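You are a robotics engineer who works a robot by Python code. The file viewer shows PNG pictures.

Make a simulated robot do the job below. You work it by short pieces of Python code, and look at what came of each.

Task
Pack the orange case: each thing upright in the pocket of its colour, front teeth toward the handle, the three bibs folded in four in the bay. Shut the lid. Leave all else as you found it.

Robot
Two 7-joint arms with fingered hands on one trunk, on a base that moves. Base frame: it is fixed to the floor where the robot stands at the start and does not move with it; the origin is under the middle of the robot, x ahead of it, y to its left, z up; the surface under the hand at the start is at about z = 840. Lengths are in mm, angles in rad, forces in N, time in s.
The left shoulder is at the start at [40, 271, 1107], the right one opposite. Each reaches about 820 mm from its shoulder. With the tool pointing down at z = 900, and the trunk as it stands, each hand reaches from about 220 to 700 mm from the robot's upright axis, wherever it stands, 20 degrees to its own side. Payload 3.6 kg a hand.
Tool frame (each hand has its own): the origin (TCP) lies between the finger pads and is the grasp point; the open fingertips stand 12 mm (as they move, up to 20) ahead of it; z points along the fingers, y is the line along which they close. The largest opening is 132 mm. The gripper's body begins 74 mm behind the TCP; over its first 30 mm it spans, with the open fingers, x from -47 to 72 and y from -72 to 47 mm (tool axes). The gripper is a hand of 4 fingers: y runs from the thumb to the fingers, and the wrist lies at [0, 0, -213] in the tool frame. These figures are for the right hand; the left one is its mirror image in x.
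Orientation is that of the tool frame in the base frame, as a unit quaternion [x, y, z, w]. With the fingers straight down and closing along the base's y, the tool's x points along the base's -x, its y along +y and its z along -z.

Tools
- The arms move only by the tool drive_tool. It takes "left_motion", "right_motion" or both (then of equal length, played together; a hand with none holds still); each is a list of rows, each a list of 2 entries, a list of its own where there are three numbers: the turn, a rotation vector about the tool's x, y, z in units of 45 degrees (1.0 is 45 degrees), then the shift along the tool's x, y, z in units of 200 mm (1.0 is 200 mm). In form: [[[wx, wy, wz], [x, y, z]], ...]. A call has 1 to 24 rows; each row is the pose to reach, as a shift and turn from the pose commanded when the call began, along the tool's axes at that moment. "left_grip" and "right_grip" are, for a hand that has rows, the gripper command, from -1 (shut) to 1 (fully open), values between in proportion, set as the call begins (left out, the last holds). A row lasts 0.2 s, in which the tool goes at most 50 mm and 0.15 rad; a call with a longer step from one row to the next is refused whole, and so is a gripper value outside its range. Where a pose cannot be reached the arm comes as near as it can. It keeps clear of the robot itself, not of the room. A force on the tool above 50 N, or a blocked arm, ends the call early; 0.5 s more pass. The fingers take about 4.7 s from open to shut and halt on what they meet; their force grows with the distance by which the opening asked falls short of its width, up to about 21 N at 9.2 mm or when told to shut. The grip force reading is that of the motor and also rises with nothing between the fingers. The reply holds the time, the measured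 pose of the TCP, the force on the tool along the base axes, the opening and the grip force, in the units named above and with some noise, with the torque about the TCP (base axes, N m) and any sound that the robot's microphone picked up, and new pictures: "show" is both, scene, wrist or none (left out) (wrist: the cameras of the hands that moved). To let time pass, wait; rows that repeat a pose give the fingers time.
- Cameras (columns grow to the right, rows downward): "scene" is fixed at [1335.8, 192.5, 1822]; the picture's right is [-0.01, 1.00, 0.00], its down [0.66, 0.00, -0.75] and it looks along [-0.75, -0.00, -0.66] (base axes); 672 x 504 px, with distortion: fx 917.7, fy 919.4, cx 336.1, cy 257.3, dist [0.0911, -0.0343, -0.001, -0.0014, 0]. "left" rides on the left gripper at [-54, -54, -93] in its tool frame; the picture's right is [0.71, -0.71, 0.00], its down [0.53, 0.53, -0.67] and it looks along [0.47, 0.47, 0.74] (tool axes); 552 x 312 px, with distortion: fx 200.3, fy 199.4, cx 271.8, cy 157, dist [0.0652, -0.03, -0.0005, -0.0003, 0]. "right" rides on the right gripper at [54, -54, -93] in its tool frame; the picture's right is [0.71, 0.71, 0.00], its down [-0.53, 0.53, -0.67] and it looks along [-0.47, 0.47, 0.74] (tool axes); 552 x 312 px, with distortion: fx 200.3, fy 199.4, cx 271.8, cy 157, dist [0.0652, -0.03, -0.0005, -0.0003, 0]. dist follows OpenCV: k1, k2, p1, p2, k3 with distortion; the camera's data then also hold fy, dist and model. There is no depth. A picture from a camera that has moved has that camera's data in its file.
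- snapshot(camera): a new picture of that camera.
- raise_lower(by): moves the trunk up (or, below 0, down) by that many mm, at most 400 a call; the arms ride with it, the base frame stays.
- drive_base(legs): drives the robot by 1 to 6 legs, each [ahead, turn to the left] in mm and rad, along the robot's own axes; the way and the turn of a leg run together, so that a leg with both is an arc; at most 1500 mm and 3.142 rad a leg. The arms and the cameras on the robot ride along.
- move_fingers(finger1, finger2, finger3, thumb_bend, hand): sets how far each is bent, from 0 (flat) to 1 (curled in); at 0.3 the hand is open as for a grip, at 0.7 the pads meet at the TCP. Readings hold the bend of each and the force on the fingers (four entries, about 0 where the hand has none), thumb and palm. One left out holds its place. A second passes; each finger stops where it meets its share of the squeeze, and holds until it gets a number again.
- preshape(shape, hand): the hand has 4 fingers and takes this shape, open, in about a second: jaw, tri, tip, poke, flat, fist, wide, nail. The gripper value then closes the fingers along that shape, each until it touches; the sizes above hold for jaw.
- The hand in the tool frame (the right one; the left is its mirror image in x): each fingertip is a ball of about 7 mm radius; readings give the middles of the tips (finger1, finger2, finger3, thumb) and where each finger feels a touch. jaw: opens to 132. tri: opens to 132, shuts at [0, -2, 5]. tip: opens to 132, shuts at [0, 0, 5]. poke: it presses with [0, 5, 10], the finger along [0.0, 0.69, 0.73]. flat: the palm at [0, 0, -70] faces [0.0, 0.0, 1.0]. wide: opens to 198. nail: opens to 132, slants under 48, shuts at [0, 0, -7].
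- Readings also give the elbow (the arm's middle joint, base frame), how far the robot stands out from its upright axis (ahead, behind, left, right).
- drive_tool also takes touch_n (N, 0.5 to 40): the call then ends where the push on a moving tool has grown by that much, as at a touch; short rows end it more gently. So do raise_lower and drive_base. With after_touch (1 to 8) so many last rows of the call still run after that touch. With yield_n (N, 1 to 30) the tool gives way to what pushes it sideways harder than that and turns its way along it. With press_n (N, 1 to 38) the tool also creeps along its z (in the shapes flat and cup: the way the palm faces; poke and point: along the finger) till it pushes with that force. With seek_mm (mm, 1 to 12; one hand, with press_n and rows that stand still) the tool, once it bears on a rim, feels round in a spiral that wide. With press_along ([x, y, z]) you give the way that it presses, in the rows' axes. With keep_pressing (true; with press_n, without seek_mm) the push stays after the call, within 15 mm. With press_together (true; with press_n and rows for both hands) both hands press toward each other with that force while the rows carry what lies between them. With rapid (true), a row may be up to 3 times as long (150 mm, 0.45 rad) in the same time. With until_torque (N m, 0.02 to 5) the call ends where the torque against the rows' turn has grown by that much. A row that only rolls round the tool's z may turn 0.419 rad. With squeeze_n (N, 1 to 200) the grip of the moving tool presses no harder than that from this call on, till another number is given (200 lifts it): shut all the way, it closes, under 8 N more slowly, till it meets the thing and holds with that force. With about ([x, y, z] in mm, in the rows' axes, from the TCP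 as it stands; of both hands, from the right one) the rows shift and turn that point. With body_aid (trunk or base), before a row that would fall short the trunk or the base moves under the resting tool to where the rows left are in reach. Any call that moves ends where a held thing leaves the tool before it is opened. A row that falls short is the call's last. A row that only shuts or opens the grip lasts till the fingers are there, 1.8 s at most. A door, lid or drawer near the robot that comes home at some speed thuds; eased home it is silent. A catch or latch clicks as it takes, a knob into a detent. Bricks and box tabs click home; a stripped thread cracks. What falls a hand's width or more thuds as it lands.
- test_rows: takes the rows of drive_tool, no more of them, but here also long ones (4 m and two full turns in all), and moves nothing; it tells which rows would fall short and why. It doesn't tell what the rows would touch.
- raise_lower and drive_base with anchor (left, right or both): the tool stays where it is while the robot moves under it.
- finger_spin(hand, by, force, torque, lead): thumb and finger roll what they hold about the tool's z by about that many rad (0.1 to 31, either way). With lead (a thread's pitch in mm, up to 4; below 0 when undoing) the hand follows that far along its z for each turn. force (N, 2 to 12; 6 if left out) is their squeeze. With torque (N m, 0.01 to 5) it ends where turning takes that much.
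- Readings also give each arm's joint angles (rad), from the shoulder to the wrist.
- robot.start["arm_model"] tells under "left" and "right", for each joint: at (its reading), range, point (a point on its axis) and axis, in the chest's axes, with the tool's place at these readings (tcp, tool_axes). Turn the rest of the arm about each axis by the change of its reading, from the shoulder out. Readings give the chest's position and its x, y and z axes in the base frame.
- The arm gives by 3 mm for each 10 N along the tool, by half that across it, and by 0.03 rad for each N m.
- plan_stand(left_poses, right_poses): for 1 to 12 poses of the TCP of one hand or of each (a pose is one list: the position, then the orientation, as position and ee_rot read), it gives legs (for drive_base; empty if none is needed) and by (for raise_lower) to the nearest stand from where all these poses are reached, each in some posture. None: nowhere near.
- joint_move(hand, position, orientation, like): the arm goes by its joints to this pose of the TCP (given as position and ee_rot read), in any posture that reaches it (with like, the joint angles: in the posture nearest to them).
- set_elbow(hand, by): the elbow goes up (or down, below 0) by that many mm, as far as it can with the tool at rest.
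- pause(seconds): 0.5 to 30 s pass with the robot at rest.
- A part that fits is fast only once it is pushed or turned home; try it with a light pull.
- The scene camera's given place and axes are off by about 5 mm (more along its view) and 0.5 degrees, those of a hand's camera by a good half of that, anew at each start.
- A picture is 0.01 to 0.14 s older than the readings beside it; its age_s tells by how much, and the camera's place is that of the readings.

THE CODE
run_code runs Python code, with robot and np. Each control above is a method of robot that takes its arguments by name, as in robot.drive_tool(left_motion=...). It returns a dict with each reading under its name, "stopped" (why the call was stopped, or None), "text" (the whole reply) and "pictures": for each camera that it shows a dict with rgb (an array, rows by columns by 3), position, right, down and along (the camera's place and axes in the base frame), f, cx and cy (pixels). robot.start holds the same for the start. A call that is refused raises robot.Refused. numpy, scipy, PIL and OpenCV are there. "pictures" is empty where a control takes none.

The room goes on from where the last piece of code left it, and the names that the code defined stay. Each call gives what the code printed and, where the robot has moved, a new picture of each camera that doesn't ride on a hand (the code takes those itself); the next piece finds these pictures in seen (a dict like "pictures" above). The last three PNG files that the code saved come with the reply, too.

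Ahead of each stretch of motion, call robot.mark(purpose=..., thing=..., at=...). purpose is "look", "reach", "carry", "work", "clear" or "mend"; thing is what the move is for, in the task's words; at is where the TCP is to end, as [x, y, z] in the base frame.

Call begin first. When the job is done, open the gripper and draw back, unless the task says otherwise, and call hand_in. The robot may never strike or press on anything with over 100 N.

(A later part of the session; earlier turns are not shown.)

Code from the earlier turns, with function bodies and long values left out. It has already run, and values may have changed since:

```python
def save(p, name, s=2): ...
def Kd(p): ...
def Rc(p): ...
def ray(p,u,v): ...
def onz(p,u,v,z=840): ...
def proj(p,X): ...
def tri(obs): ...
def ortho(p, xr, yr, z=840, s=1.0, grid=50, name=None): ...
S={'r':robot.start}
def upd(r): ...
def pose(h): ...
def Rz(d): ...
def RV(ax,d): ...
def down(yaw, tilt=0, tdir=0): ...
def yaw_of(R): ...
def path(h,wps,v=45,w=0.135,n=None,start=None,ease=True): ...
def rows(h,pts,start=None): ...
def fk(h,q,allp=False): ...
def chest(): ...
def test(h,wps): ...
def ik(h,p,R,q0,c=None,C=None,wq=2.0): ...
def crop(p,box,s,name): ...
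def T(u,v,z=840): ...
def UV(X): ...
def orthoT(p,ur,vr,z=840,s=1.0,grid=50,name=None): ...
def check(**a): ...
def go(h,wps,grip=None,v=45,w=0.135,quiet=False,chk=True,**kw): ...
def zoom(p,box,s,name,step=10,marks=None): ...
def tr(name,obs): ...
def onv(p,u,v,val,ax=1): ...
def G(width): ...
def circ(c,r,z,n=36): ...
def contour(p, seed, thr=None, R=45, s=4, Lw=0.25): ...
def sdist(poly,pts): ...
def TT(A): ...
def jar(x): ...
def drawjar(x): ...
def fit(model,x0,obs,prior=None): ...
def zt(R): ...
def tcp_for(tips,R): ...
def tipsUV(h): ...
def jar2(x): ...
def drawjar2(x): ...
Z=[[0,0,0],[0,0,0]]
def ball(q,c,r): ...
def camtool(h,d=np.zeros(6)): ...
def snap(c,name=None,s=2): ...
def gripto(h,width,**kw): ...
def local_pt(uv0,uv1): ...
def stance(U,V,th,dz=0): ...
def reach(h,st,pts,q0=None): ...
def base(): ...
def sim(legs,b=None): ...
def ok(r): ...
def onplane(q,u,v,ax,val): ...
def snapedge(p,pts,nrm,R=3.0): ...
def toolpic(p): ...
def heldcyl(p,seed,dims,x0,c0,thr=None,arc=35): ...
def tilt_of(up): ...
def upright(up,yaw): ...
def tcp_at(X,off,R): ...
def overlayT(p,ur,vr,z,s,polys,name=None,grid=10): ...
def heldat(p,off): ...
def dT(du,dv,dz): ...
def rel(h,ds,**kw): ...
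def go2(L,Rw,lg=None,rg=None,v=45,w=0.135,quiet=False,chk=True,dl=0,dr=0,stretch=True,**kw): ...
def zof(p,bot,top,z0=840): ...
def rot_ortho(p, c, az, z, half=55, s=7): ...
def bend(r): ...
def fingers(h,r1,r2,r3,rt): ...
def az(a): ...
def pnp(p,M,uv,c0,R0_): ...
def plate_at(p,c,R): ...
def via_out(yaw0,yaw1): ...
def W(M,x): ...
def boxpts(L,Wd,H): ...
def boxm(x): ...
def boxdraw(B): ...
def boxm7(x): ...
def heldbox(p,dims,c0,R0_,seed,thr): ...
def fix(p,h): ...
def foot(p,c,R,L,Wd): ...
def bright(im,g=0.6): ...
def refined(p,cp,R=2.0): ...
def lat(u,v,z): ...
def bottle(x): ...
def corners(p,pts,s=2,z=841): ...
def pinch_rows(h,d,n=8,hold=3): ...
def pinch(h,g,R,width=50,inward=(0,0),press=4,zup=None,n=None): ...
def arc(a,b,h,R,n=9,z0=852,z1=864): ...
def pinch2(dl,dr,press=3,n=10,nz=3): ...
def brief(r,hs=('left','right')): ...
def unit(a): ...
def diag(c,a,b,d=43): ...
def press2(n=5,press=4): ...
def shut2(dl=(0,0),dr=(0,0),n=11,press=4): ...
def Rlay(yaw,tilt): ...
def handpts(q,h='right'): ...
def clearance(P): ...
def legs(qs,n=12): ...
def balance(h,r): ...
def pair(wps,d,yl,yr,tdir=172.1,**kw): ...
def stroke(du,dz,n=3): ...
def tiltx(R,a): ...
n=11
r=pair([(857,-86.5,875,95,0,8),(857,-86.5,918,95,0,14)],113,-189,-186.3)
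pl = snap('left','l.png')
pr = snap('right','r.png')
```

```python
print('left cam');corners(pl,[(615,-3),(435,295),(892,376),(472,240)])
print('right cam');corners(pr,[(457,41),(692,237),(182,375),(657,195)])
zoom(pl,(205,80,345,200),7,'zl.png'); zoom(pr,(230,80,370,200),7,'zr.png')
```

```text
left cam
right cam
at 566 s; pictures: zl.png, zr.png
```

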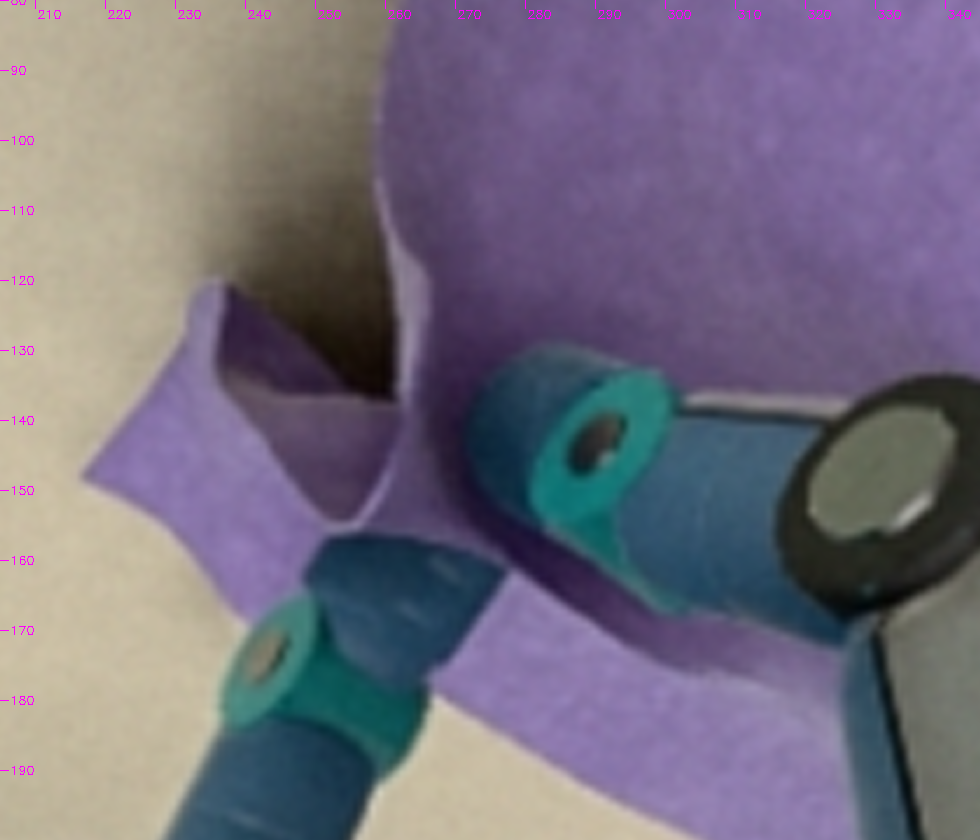

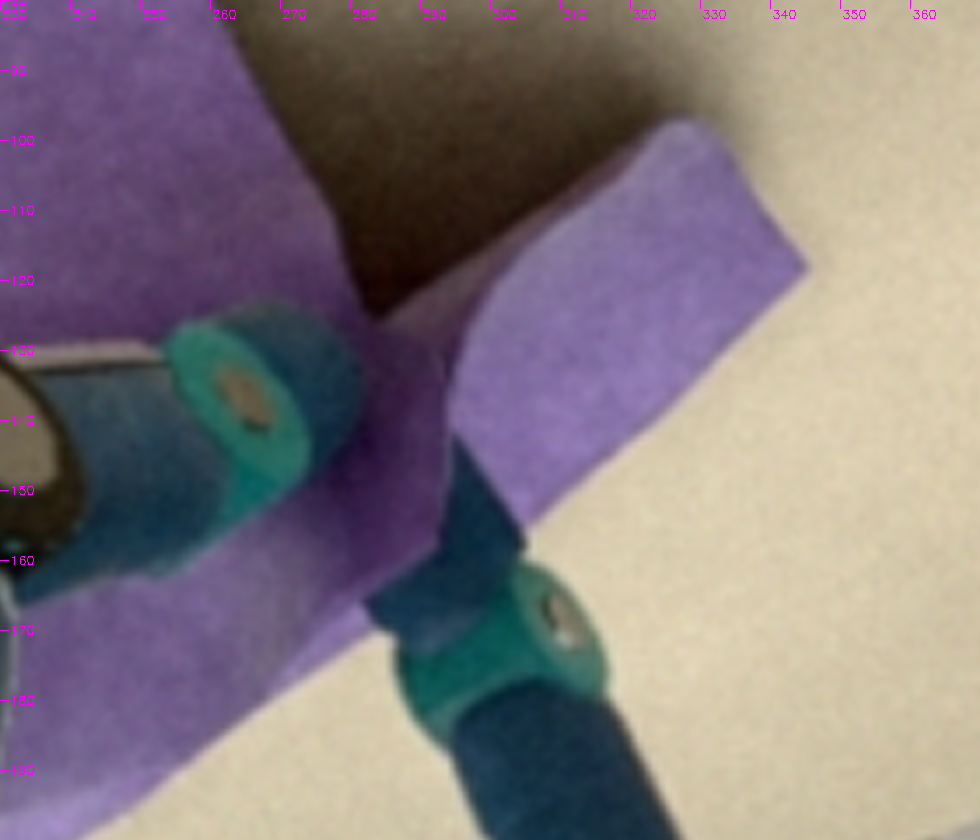

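```python
print(corners(pl,[(615,-3),(435,295),(892,376),(472,240)]))
print(corners(pr,[(457,41),(692,237),(182,375),(657,195)]))
orthoT(pl,(720,1000),(-280,100),z=842,s=2.4,grid=25,name='ol.png')
orthoT(pr,(720,1000),(-280,100),z=842,s=2.4,grid=25,name='or.png')
```

```text
[[ 804.  -238.9]
 [ 947.1 -198.6]
 [ 781.4   31.9]
 [ 906.4 -208.8]]
[[ 786.4   33.2]
 [ 909.1   64.2]
 [ 803.8 -231.5]
 [ 879.6   61.2]]
at 566 s; pictures: ol.png, or.png
```

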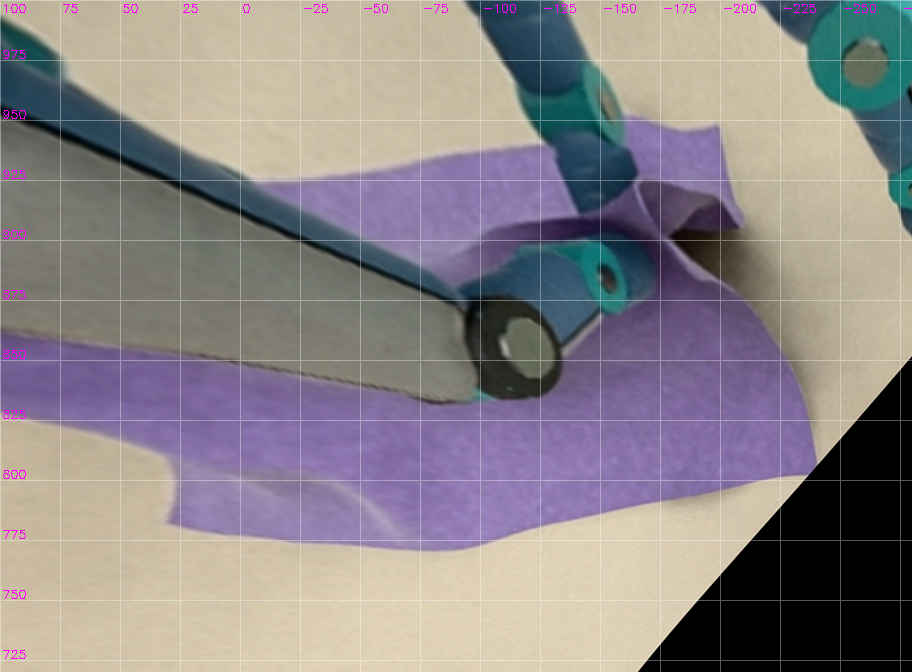

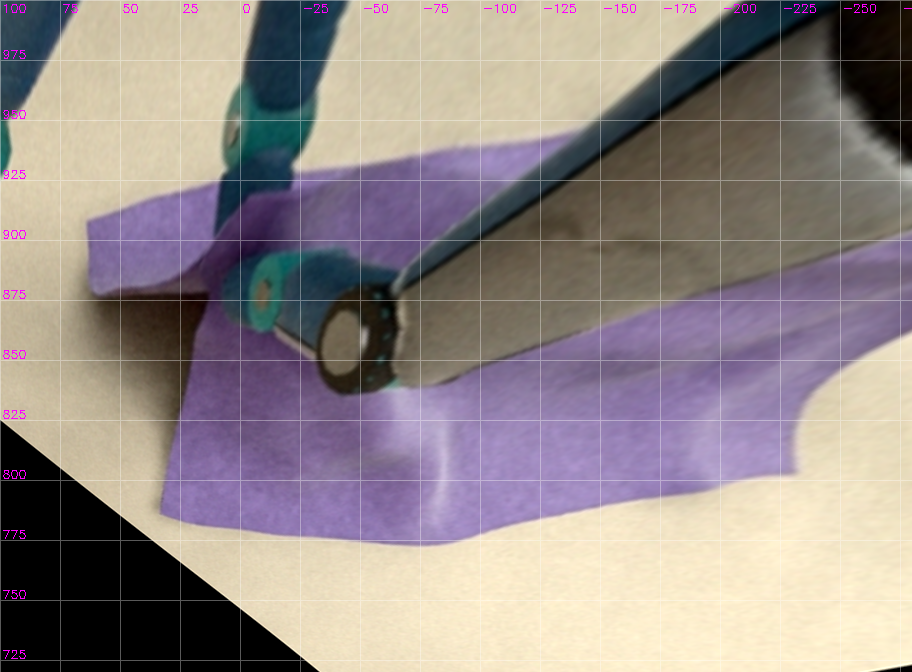

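```python
robot.mark(purpose='work', thing='purple bib', at=list(T(770,-190,1000)))
r=pair([(855,-86,965,95,0,16),(835,-84,992,94,0,18),(770,-78,1000,92,0,24)],112.5,-189,-186.3)
robot.pause(0.6); 
pl = snap('left','l.png'); pr = snap('right','r.png')
```

```text
t 568.8 stopped: None | base [1244.4  -59.1  180. ]
  left uv [ 774.3 -191.1  999. ] yaw -96.9 lean 0.2 F [-0.6, 0.5, -2.3] w 5.5 gf 21.4 q [1.87, 0.81, -1.65, 1.64, -1.2, 1.33, 1.15]
  right uv [ 766.7   34.2 1000.2] yaw -94.2 lean 0.2 F [0.0, -0.2, -0.1] w 0.7 gf 21.3 q [1.66, 0.69, -1.31, 1.55, -1.42, 1.57, 1.13]
Traceback (most recent call last):
  File "code197", line 3, in <module>
    robot.pause(0.6);
    ~~~~~~~~~~~^^^^^
TypeError: Robot.__getattr__.<locals>.call() takes 0 positional arguments but 1 was given
at 569 s; pictures: scene
```

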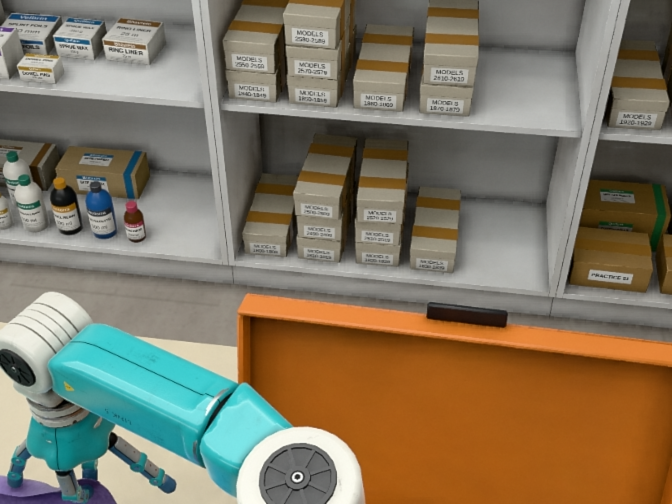

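```python
pl = snap('left','l.png'); pr = snap('right','r.png')
```

```text
pic 245 left cam uv [ 717.  -253.  1091.9]
pic 246 right cam uv [ 708.1   82.4 1093.1]
at 570 s; pictures: l.png, r.png
```

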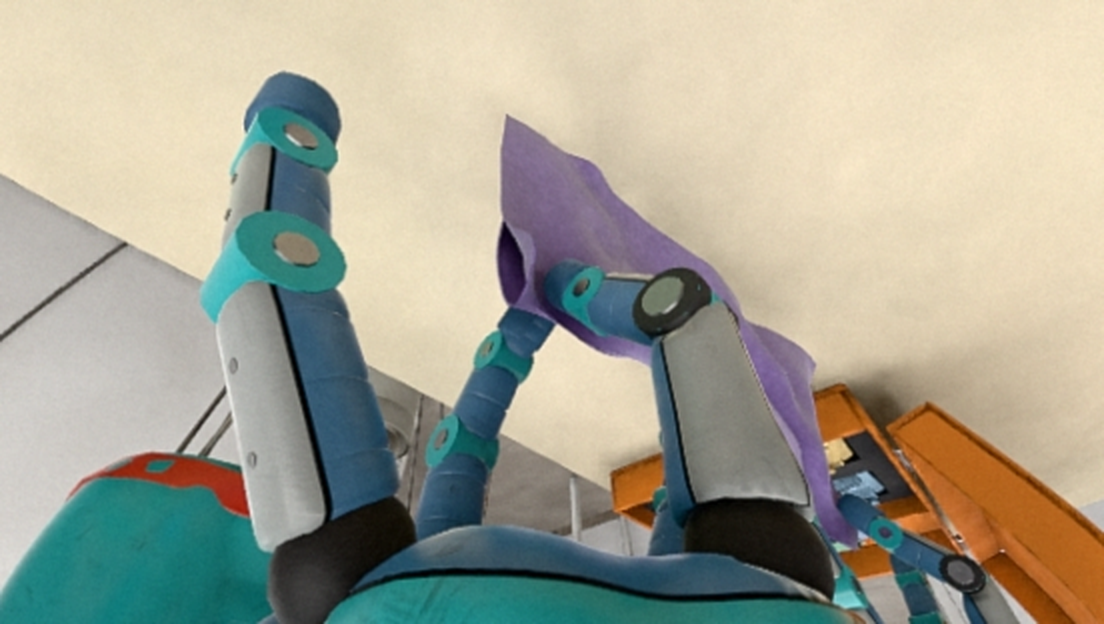

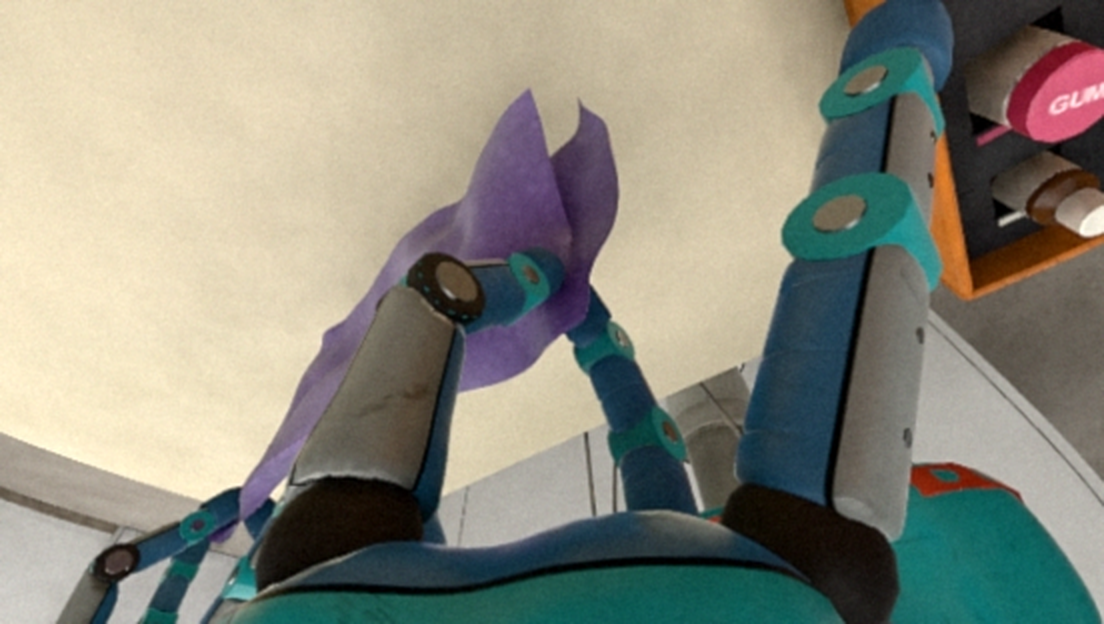

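```python
for nm,a,b in (('farleft',(506,114),(325,333)),('farright',(814,362),(528,89))):
    try:
        X=tri([(pl,a[0]/2,a[1]/2),(pr,b[0]/2,b[1]/2)])
        print(nm,X, UV(X[0] if isinstance(X,tuple) else X))
    except Exception as e: print('err',e)
zoom(pl,(225,40,365,180),6,'zl.png'); zoom(pr,(130,120,250,280),6,'zr.png')
```

```text
farleft (array([ 736.3, -321.1,  847.5]), [array([ 4. , -4.7]), array([3.1, 2.7])]) [ 773.4 -216.9  847.5]
farright (array([733.8, -53.6, 895.3]), [array([-1.6,  1. ]), array([-2. , -2.5])]) [734.2  47.8 895.3]
at 570 s; pictures: zl.png, zr.png
```

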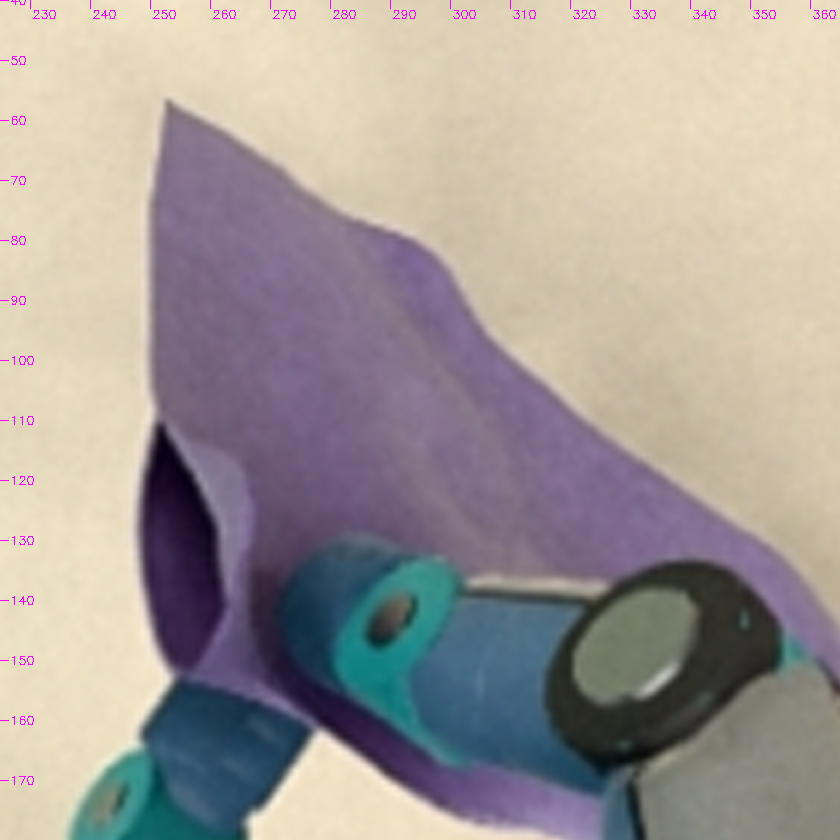

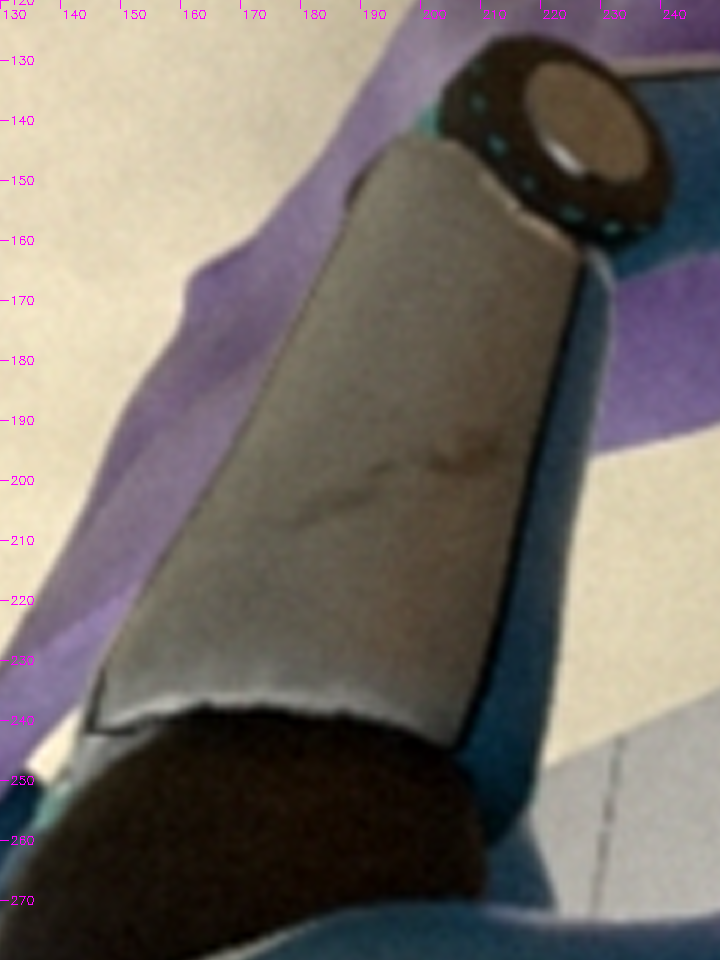

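```python
robot.mark(purpose='work', thing='purple bib', at=list(T(842,-180,873)))
r=pair([(712,-72,975,90,5,26),(712,-68,946,90,10,14),(750,-68,927,90,22,16),(800,-68,895,90,38,18),(842,-68,873,90,50,16)],112.5,-186,-185)
pl = snap('left','l.png'); pr = snap('right','r.png')
```

```text
t 574.7 stopped: None | base [1244.4  -59.1  180. ]
  left uv [ 842.2 -180.6  873.4] yaw -95.1 lean 49.8 F [-0.7, 0.5, -2.0] w 5.5 gf 20.8 q [1.68, 0.53, -2.01, 2.33, -2.66, 1.59, 2.46]
  right uv [841.9  45.2 873.3] yaw -93.3 lean 49.5 F [-0.2, 0.0, 0.0] w 0.4 gf 21.3 q [1.43, 0.61, -1.78, 2.32, -2.75, 1.7, 2.11]
pic 247 left cam uv [ 876.  -242.4  975.7]
pic 248 right cam uv [875.3  93.7 977.9]
at 575 s; pictures: scene, l.png, r.png
```

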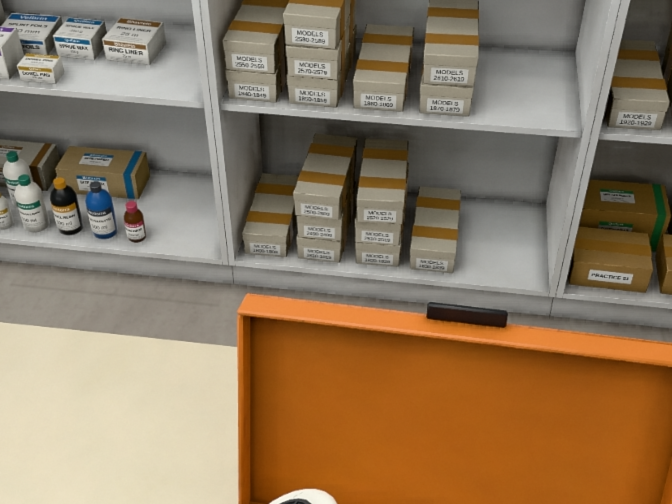

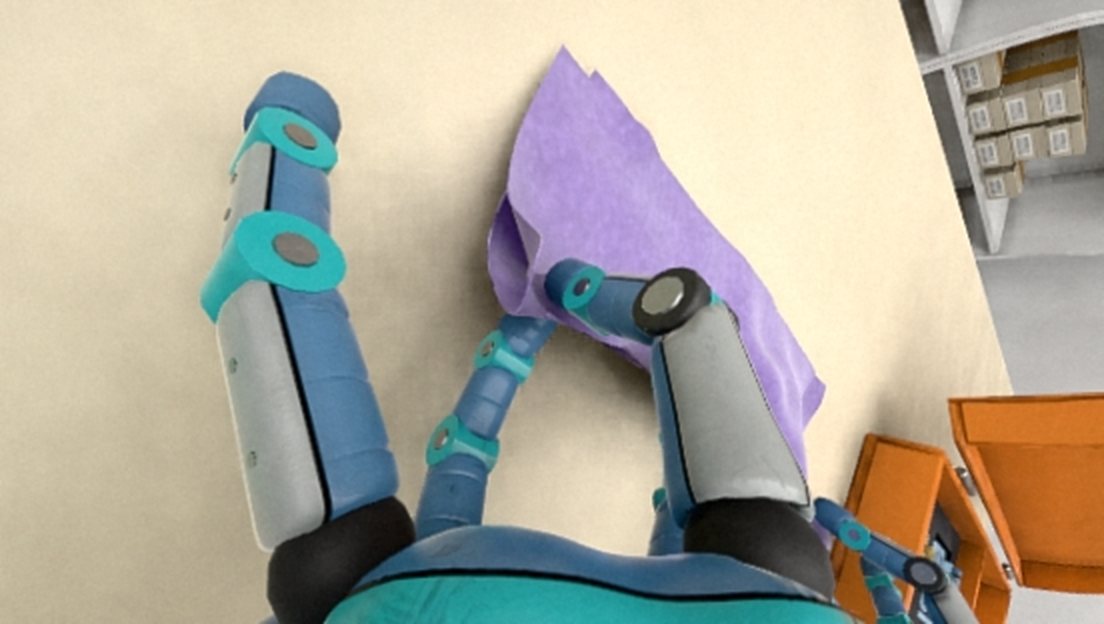

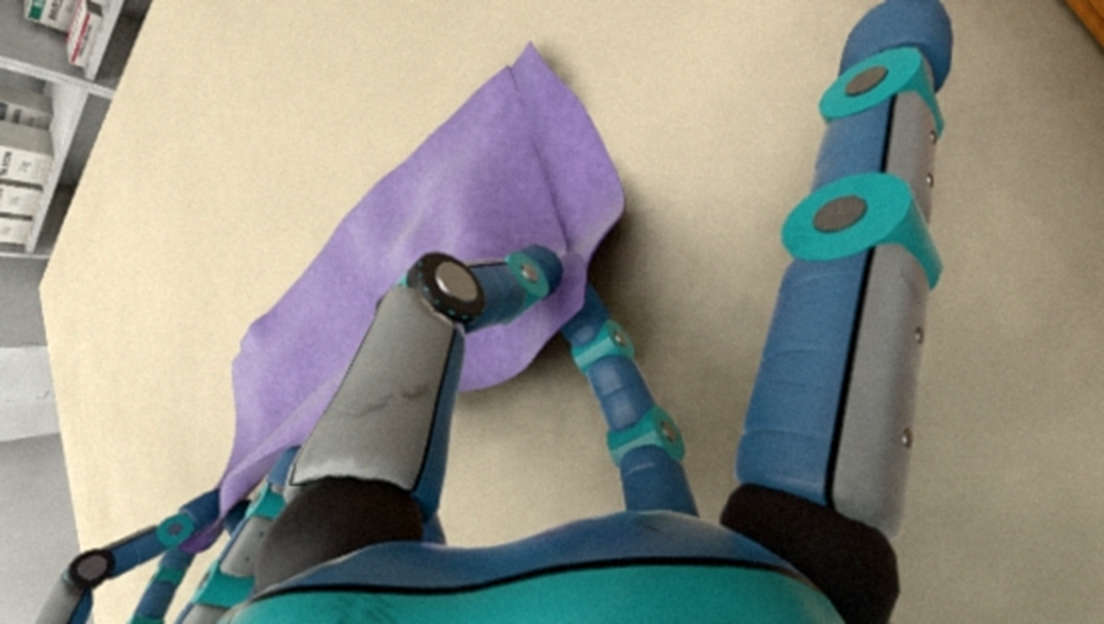

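```python
robot.mark(purpose='clear', thing='purple bib', at=list(T(880,-185,960)))
r=upd(robot.drive_tool(left_motion=[Z],right_motion=[Z],left_grip=G(28),right_grip=G(28))); brief(S['r'])
r=pair([(868,-68,884,90,50,12),(890,-68,915,90,42,20)],112.5,-186,-185)
pl = snap('left','l.png'); pr = snap('right','r.png')
```

```text
t 575.8 stopped: None | base [1244.4  -59.   180. ]
  left uv [ 842.  -180.6  873.5] yaw -94.9 lean 49.8 F [-0.6, 0.3, -1.9] w 28.1 gf 0.0 q [1.68, 0.53, -2.01, 2.33, -2.66, 1.59, 2.46]
  right uv [841.9  45.3 873.3] yaw -93.3 lean 49.5 F [0.0, 0.2, -0.1] w 30.0 gf 0.0 q [1.43, 0.61, -1.78, 2.32, -2.75, 1.7, 2.11]
t 577.3 stopped: None | base [1244.4  -59.   180. ]
  left uv [ 890.2 -180.3  915.5] yaw -95.4 lean 41.9 F [-0.5, 0.5, -1.8] w 0.0 gf 3.4 q [1.78, 0.6, -1.87, 2.5, -2.4, 1.58, 2.45]
  right uv [890.2  44.2 915.4] yaw -94.0 lean 42.4 F [-0.3, -0.3, -0.4] w 0.0 gf 5.3 q [1.65, 0.6, -1.75, 2.48, -2.42, 1.69, 2.27]
pic 249 left cam uv [ 909.2 -243.2 1021.4]
pic 250 right cam uv [ 910.5   92.6 1023.6]
at 577 s; pictures: scene, l.png, r.png
```

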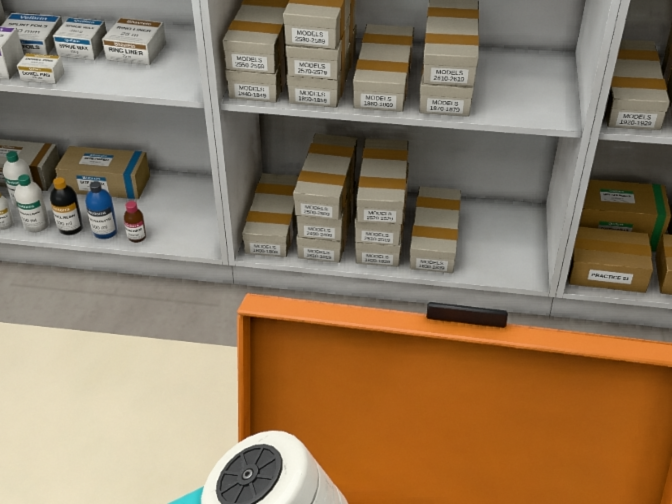

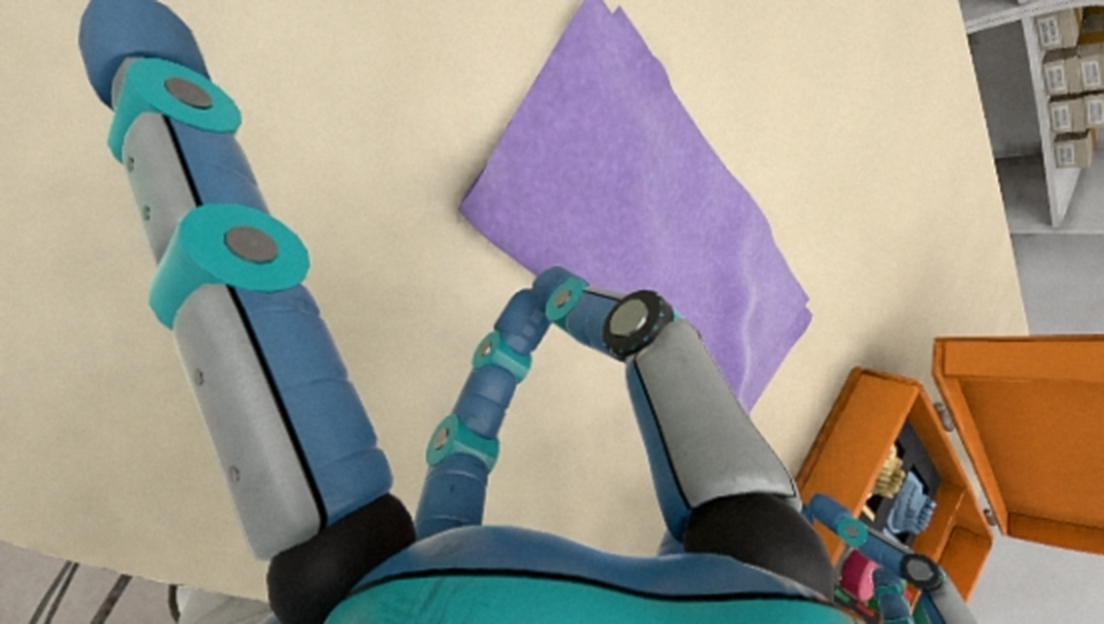

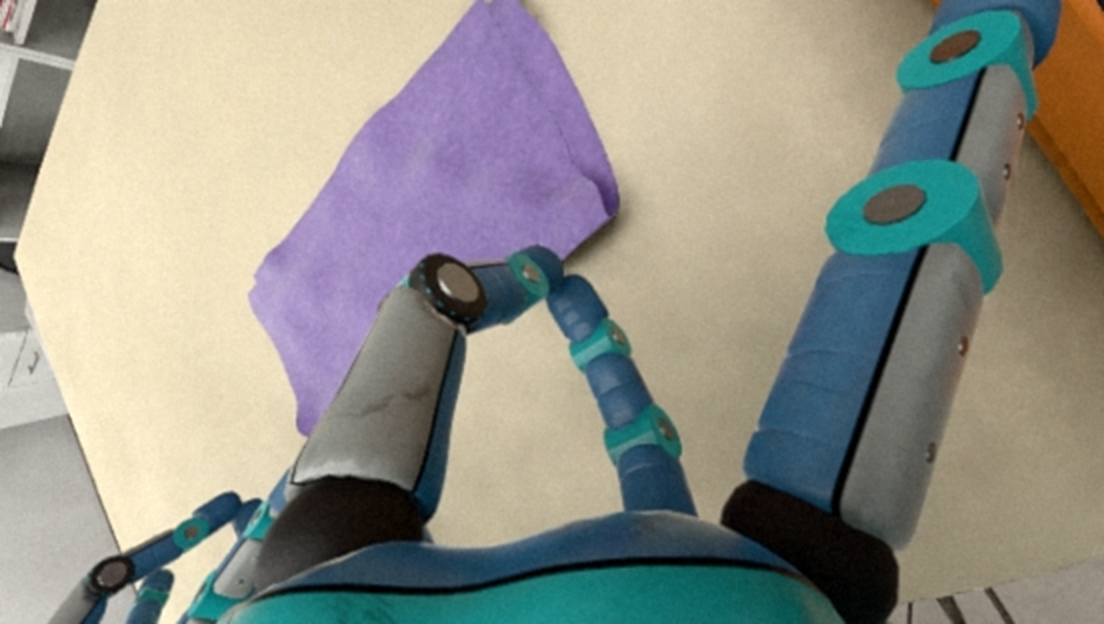

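```python
orthoT(pl,(690,900),(-240,110),z=843,s=2.8,grid=25,name='ol.png')
orthoT(pr,(690,900),(-240,110),z=843,s=2.8,grid=25,name='or.png')
```

```text
at 577 s; pictures: ol.png, or.png
```

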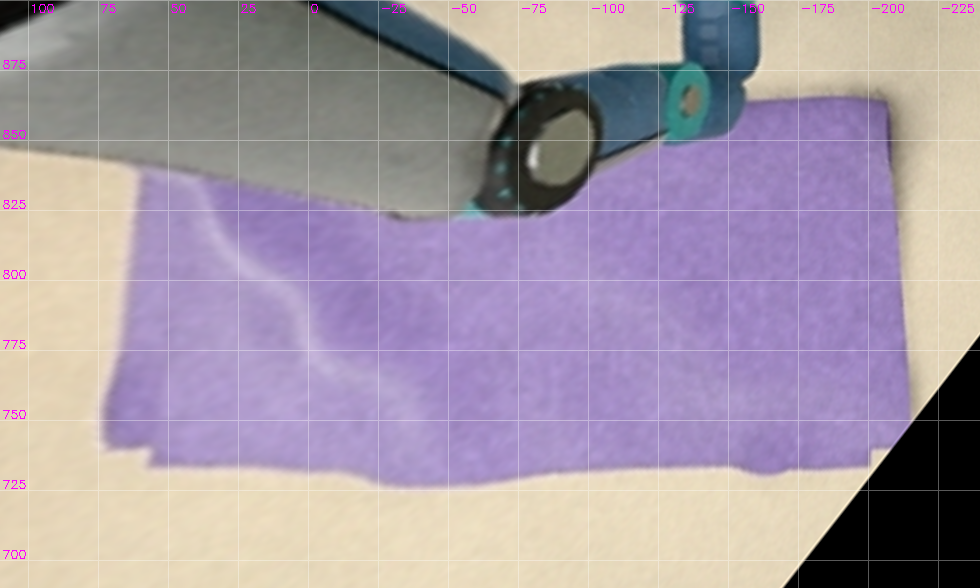

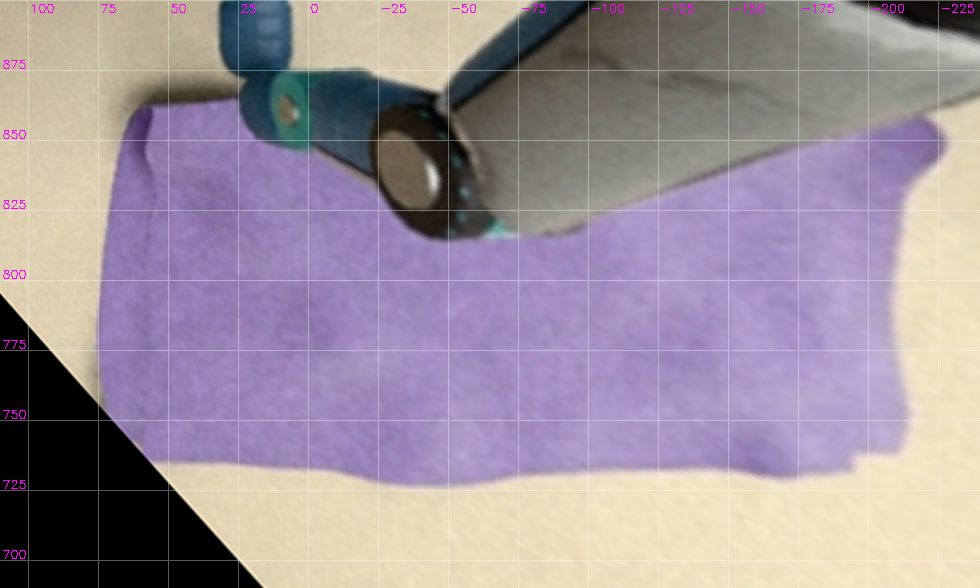

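```python
robot.mark(purpose='reach', thing='purple bib', at=list(T(799,-71,875)))
L=[(T(885,-235,965),down(-100,28,172.1)),(T(860,-320,1000),down(-105,8,172.1)),(T(850,-345,1005),down(-110))]
Rw=[(T(870,30,960),down(-75,26,172.1)),(T(815,-45,940),down(-25,5,172.1)),(T(799,-71,905),down(-8)),(T(799,-71,878),down(-8),20)]
print(test('left',L)['text']); print(test('right',Rw)['text'])
r=go2(L,Rw,lg=G(62),rg=G(76))
r=S['r']
t0={h:np.array(r[h+'_ft_torque']) for h in ('left','right')}; f0={h:np.array(r[h+'_force']) for h in ('left','right')}
pl = snap('left','l.png'); pr = snap('right','r.png')
print(tipsUV('right'))
```

```text
every row is in reach
every row is in reach
left fingertips at the last pose, as now bent (base frame): [[762.0, -549.0, 1014.0], [800.0, -461.0, 999.0], [827.0, -369.0, 1014.0], [792.0, -458.0, 999.0]]
every row is in reach
every row is in reach
right fingertips at the last pose, as now bent (base frame): [[687.0, -168.0, 887.0], [783.0, -175.0, 872.0], [877.0, -194.0, 887.0], [781.0, -187.0, 873.0]]
t 580.9 stopped: None | base [1244.4  -59.1  180. ]
  left uv [ 849.7 -345.3 1005.6] yaw -110.0 lean 0.2 F [-0.6, 0.7, -2.1] w 63.3 gf 0.1 q [2.28, 1.24, -2.26, 2.08, -1.09, 1.06, 0.69]
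  right uv [799.4 -71.8 877.8] yaw -7.8 lean 0.3 F [0.0, 0.0, 0.0] w 75.8 gf 0.0 q [1.67, 0.36, -1.6, 1.41, -1.43, 1.26, -0.22]
pic 251 left cam uv [ 780.6 -392.3 1098.2]
pic 252 right cam uv [ 747.6 -127.5  970.5]
[[ 704.5  -71.9  884.9]
 [ 799.4  -27.2  873.2]
 [ 895.2  -71.7  887.8]
 [ 799.8 -117.3  872.7]]
at 581 s; pictures: scene, l.png, r.png
```

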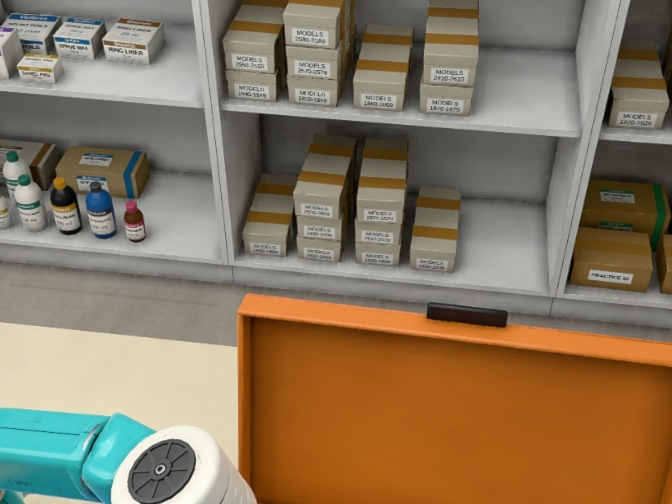

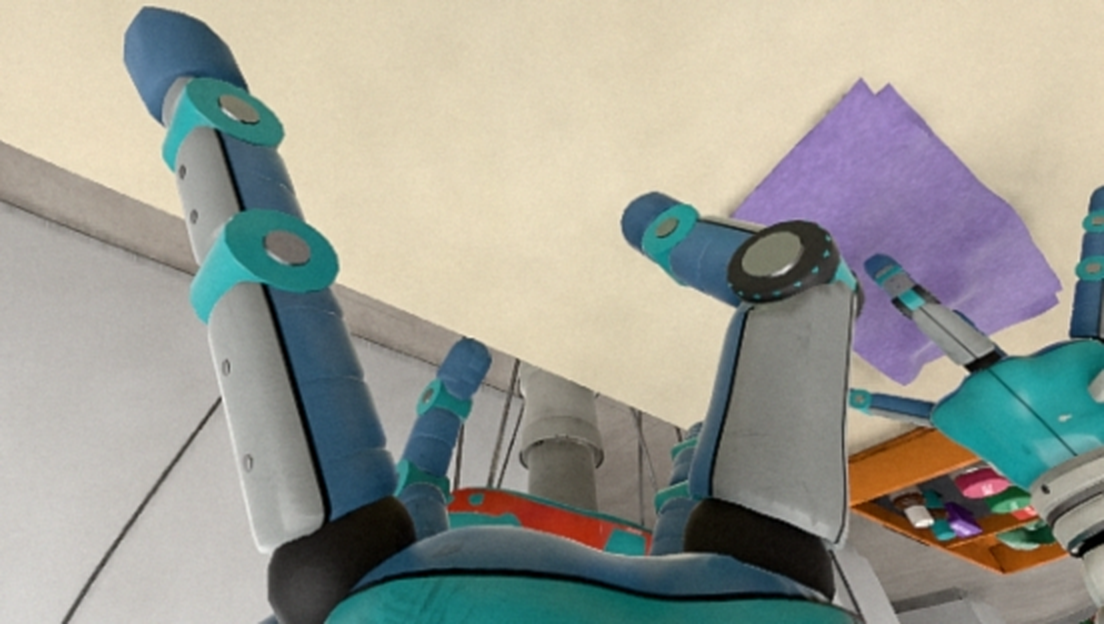

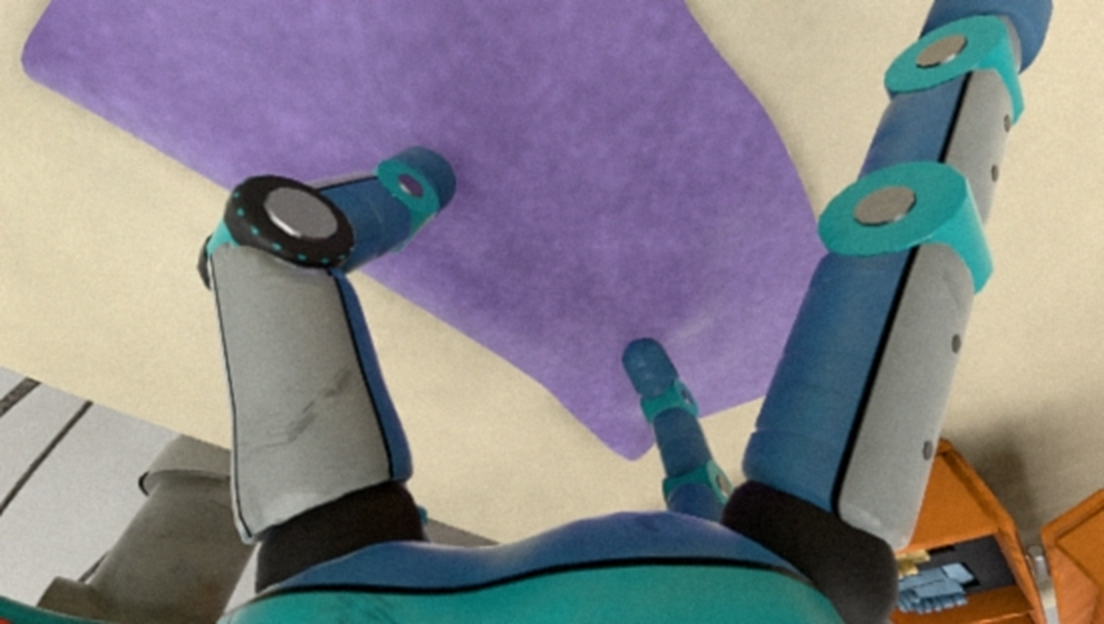

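```python
robot.mark(purpose='reach', thing='purple bib', at=list(T(800,-71,852)))
r=go('right',[(T(800,-71,856),tiltx(down(-8),-0.010),10)])
r=upd(robot.drive_tool(right_motion=[Z]*5,press_n=5)); r=S['r']; brief(r,('right',)); balance('right',r); print(tipsUV('right'))
```

```text
t 582.2 stopped: None | base [1244.4  -59.1  180. ]
  right uv [799.6 -70.9 855.7] yaw -7.8 lean 0.4 F [0.3, 0.0, -0.2] w 75.8 gf 0.0 q [1.64, 0.34, -1.63, 1.4, -1.47, 1.23, -0.21]
t 583.4 stopped: None | base [1244.4  -59.1  180. ]
  right uv [799.3 -71.1 850.8] yaw -7.9 lean 0.6 F [1.0, 0.2, 6.9] w 75.8 gf 0.1 q [1.63, 0.33, -1.63, 1.39, -1.48, 1.23, -0.21]
right dF [-0.9  0.4 -6.9] dT [-0.1  0.  -0. ] centre of pressure y (mm) 12.9 [[94.8, 0.1, -7.5], [0.2, 44.6, 4.6], [-95.9, -0.1, -9.6], [-0.3, -45.5, 5.2]]
[[ 704.5  -71.1  858.9]
 [ 799.   -26.5  846.5]
 [ 895.2  -71.3  859.8]
 [ 799.5 -116.6  845.3]]
at 583 s; pictures: scene
```

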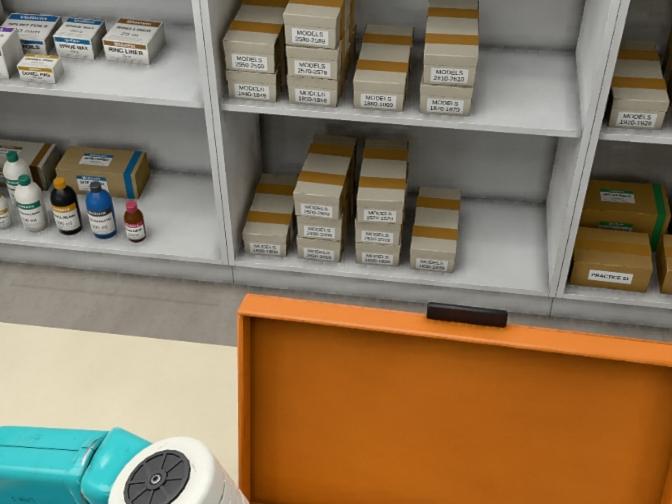

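```python
robot.mark(purpose='work', thing='purple bib', at=list(T(800,-71,851)))
r=upd(robot.drive_tool(right_motion=[[[-0.003,0,0],[0,0,0]]]*15,right_grip=-1,press_n=5)); r=S['r']; brief(r,('right',))
pl = snap('left','l.png'); pr = snap('right','r.png')
orthoT(pl,(690,900),(-240,110),z=843,s=2.8,grid=25,name='ol.png')
```

```text
t 586.9 stopped: None | base [1244.4  -59.1  180. ]
  right uv [799.1 -71.1 852.7] yaw -7.9 lean 0.5 F [0.1, 0.2, 6.0] w 0.0 gf 1.3 q [1.63, 0.33, -1.63, 1.4, -1.48, 1.23, -0.21]
pic 253 left cam uv [ 781.  -392.3 1098.6]
pic 254 right cam uv [ 748.6 -127.7  944.8]
at 588 s; pictures: scene, l.png, r.png, ol.png
```

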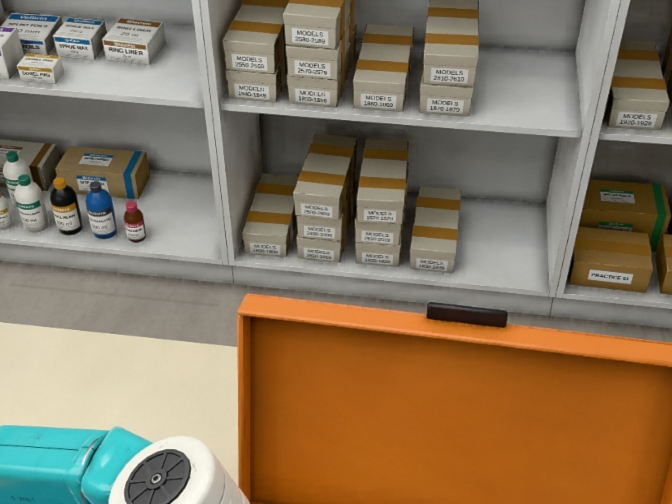

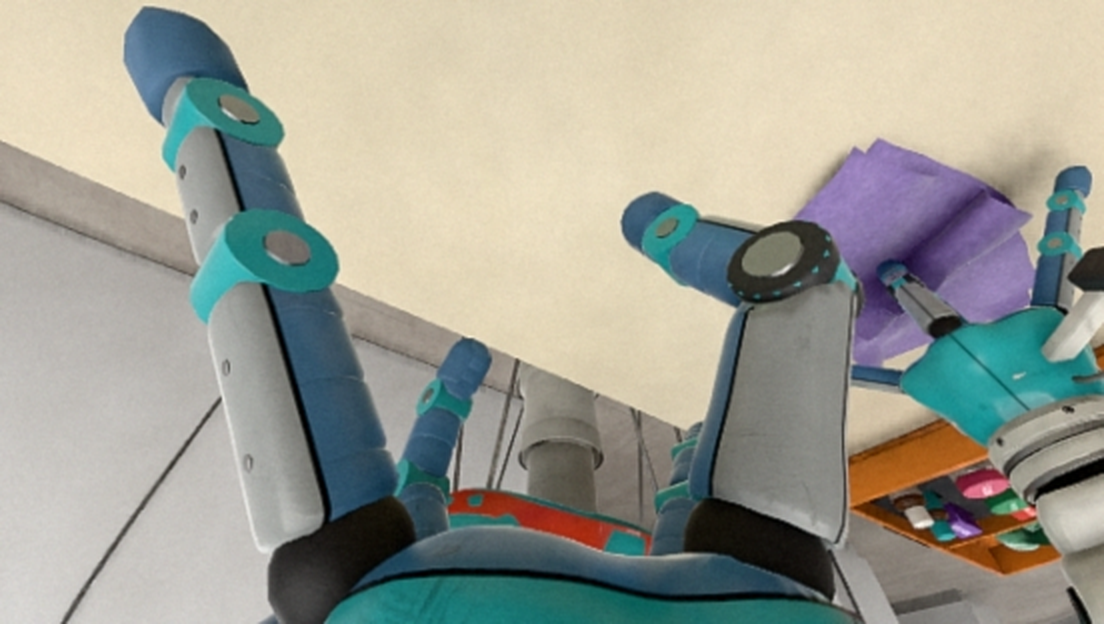

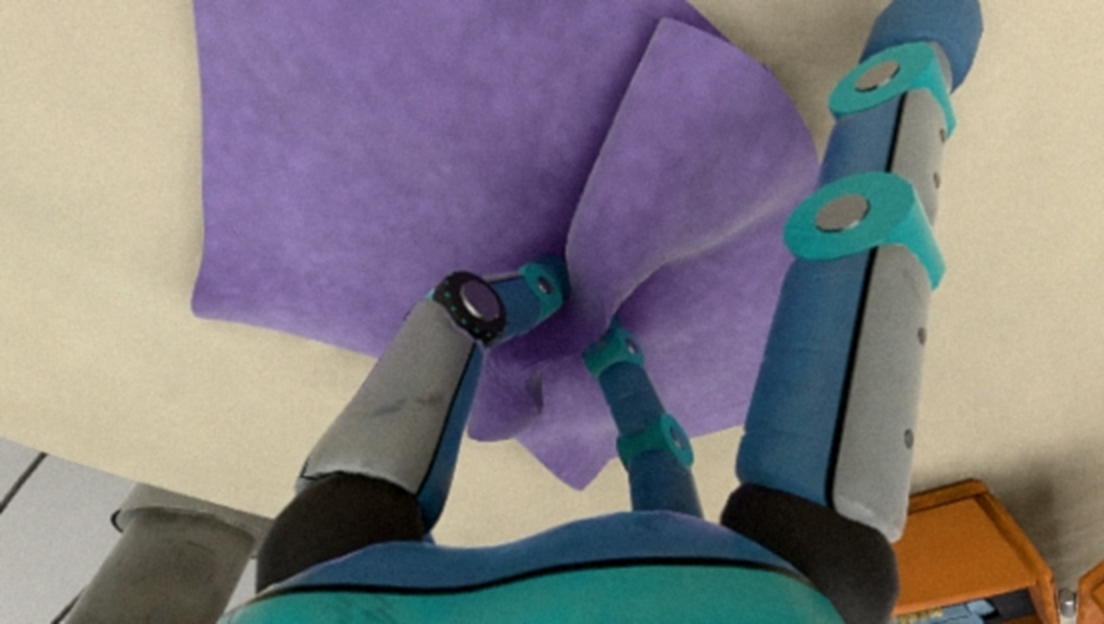

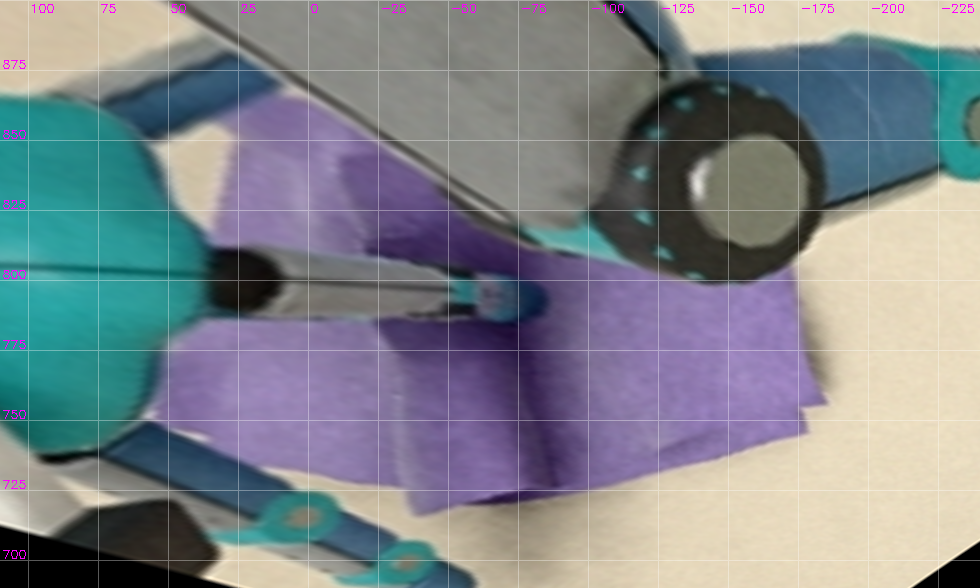

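```python
robot.mark(purpose='carry', thing='purple bib', at=list(T(800,-71,915)))
r=go('right',[(T(799.3,-71,853),down(-8),1),(T(800,-71,872),down(-8),7),(T(800,-71,915),down(-8),14)],grip=-1)
pl = snap('left','l.png'); pr = snap('right','r.png')
```

```text
t 589.5 stopped: None | base [1244.4  -59.1  180. ]
  right uv [800.8 -70.6 912.3] yaw -8.4 lean 0.4 F [-0.1, 0.0, -0.6] w 0.0 gf 21.2 q [1.72, 0.39, -1.56, 1.44, -1.4, 1.32, -0.21]
pic 255 left cam uv [ 780.5 -392.3 1098.4]
pic 256 right cam uv [ 748.7 -126.1 1004.7]
at 590 s; pictures: scene, l.png, r.png
```

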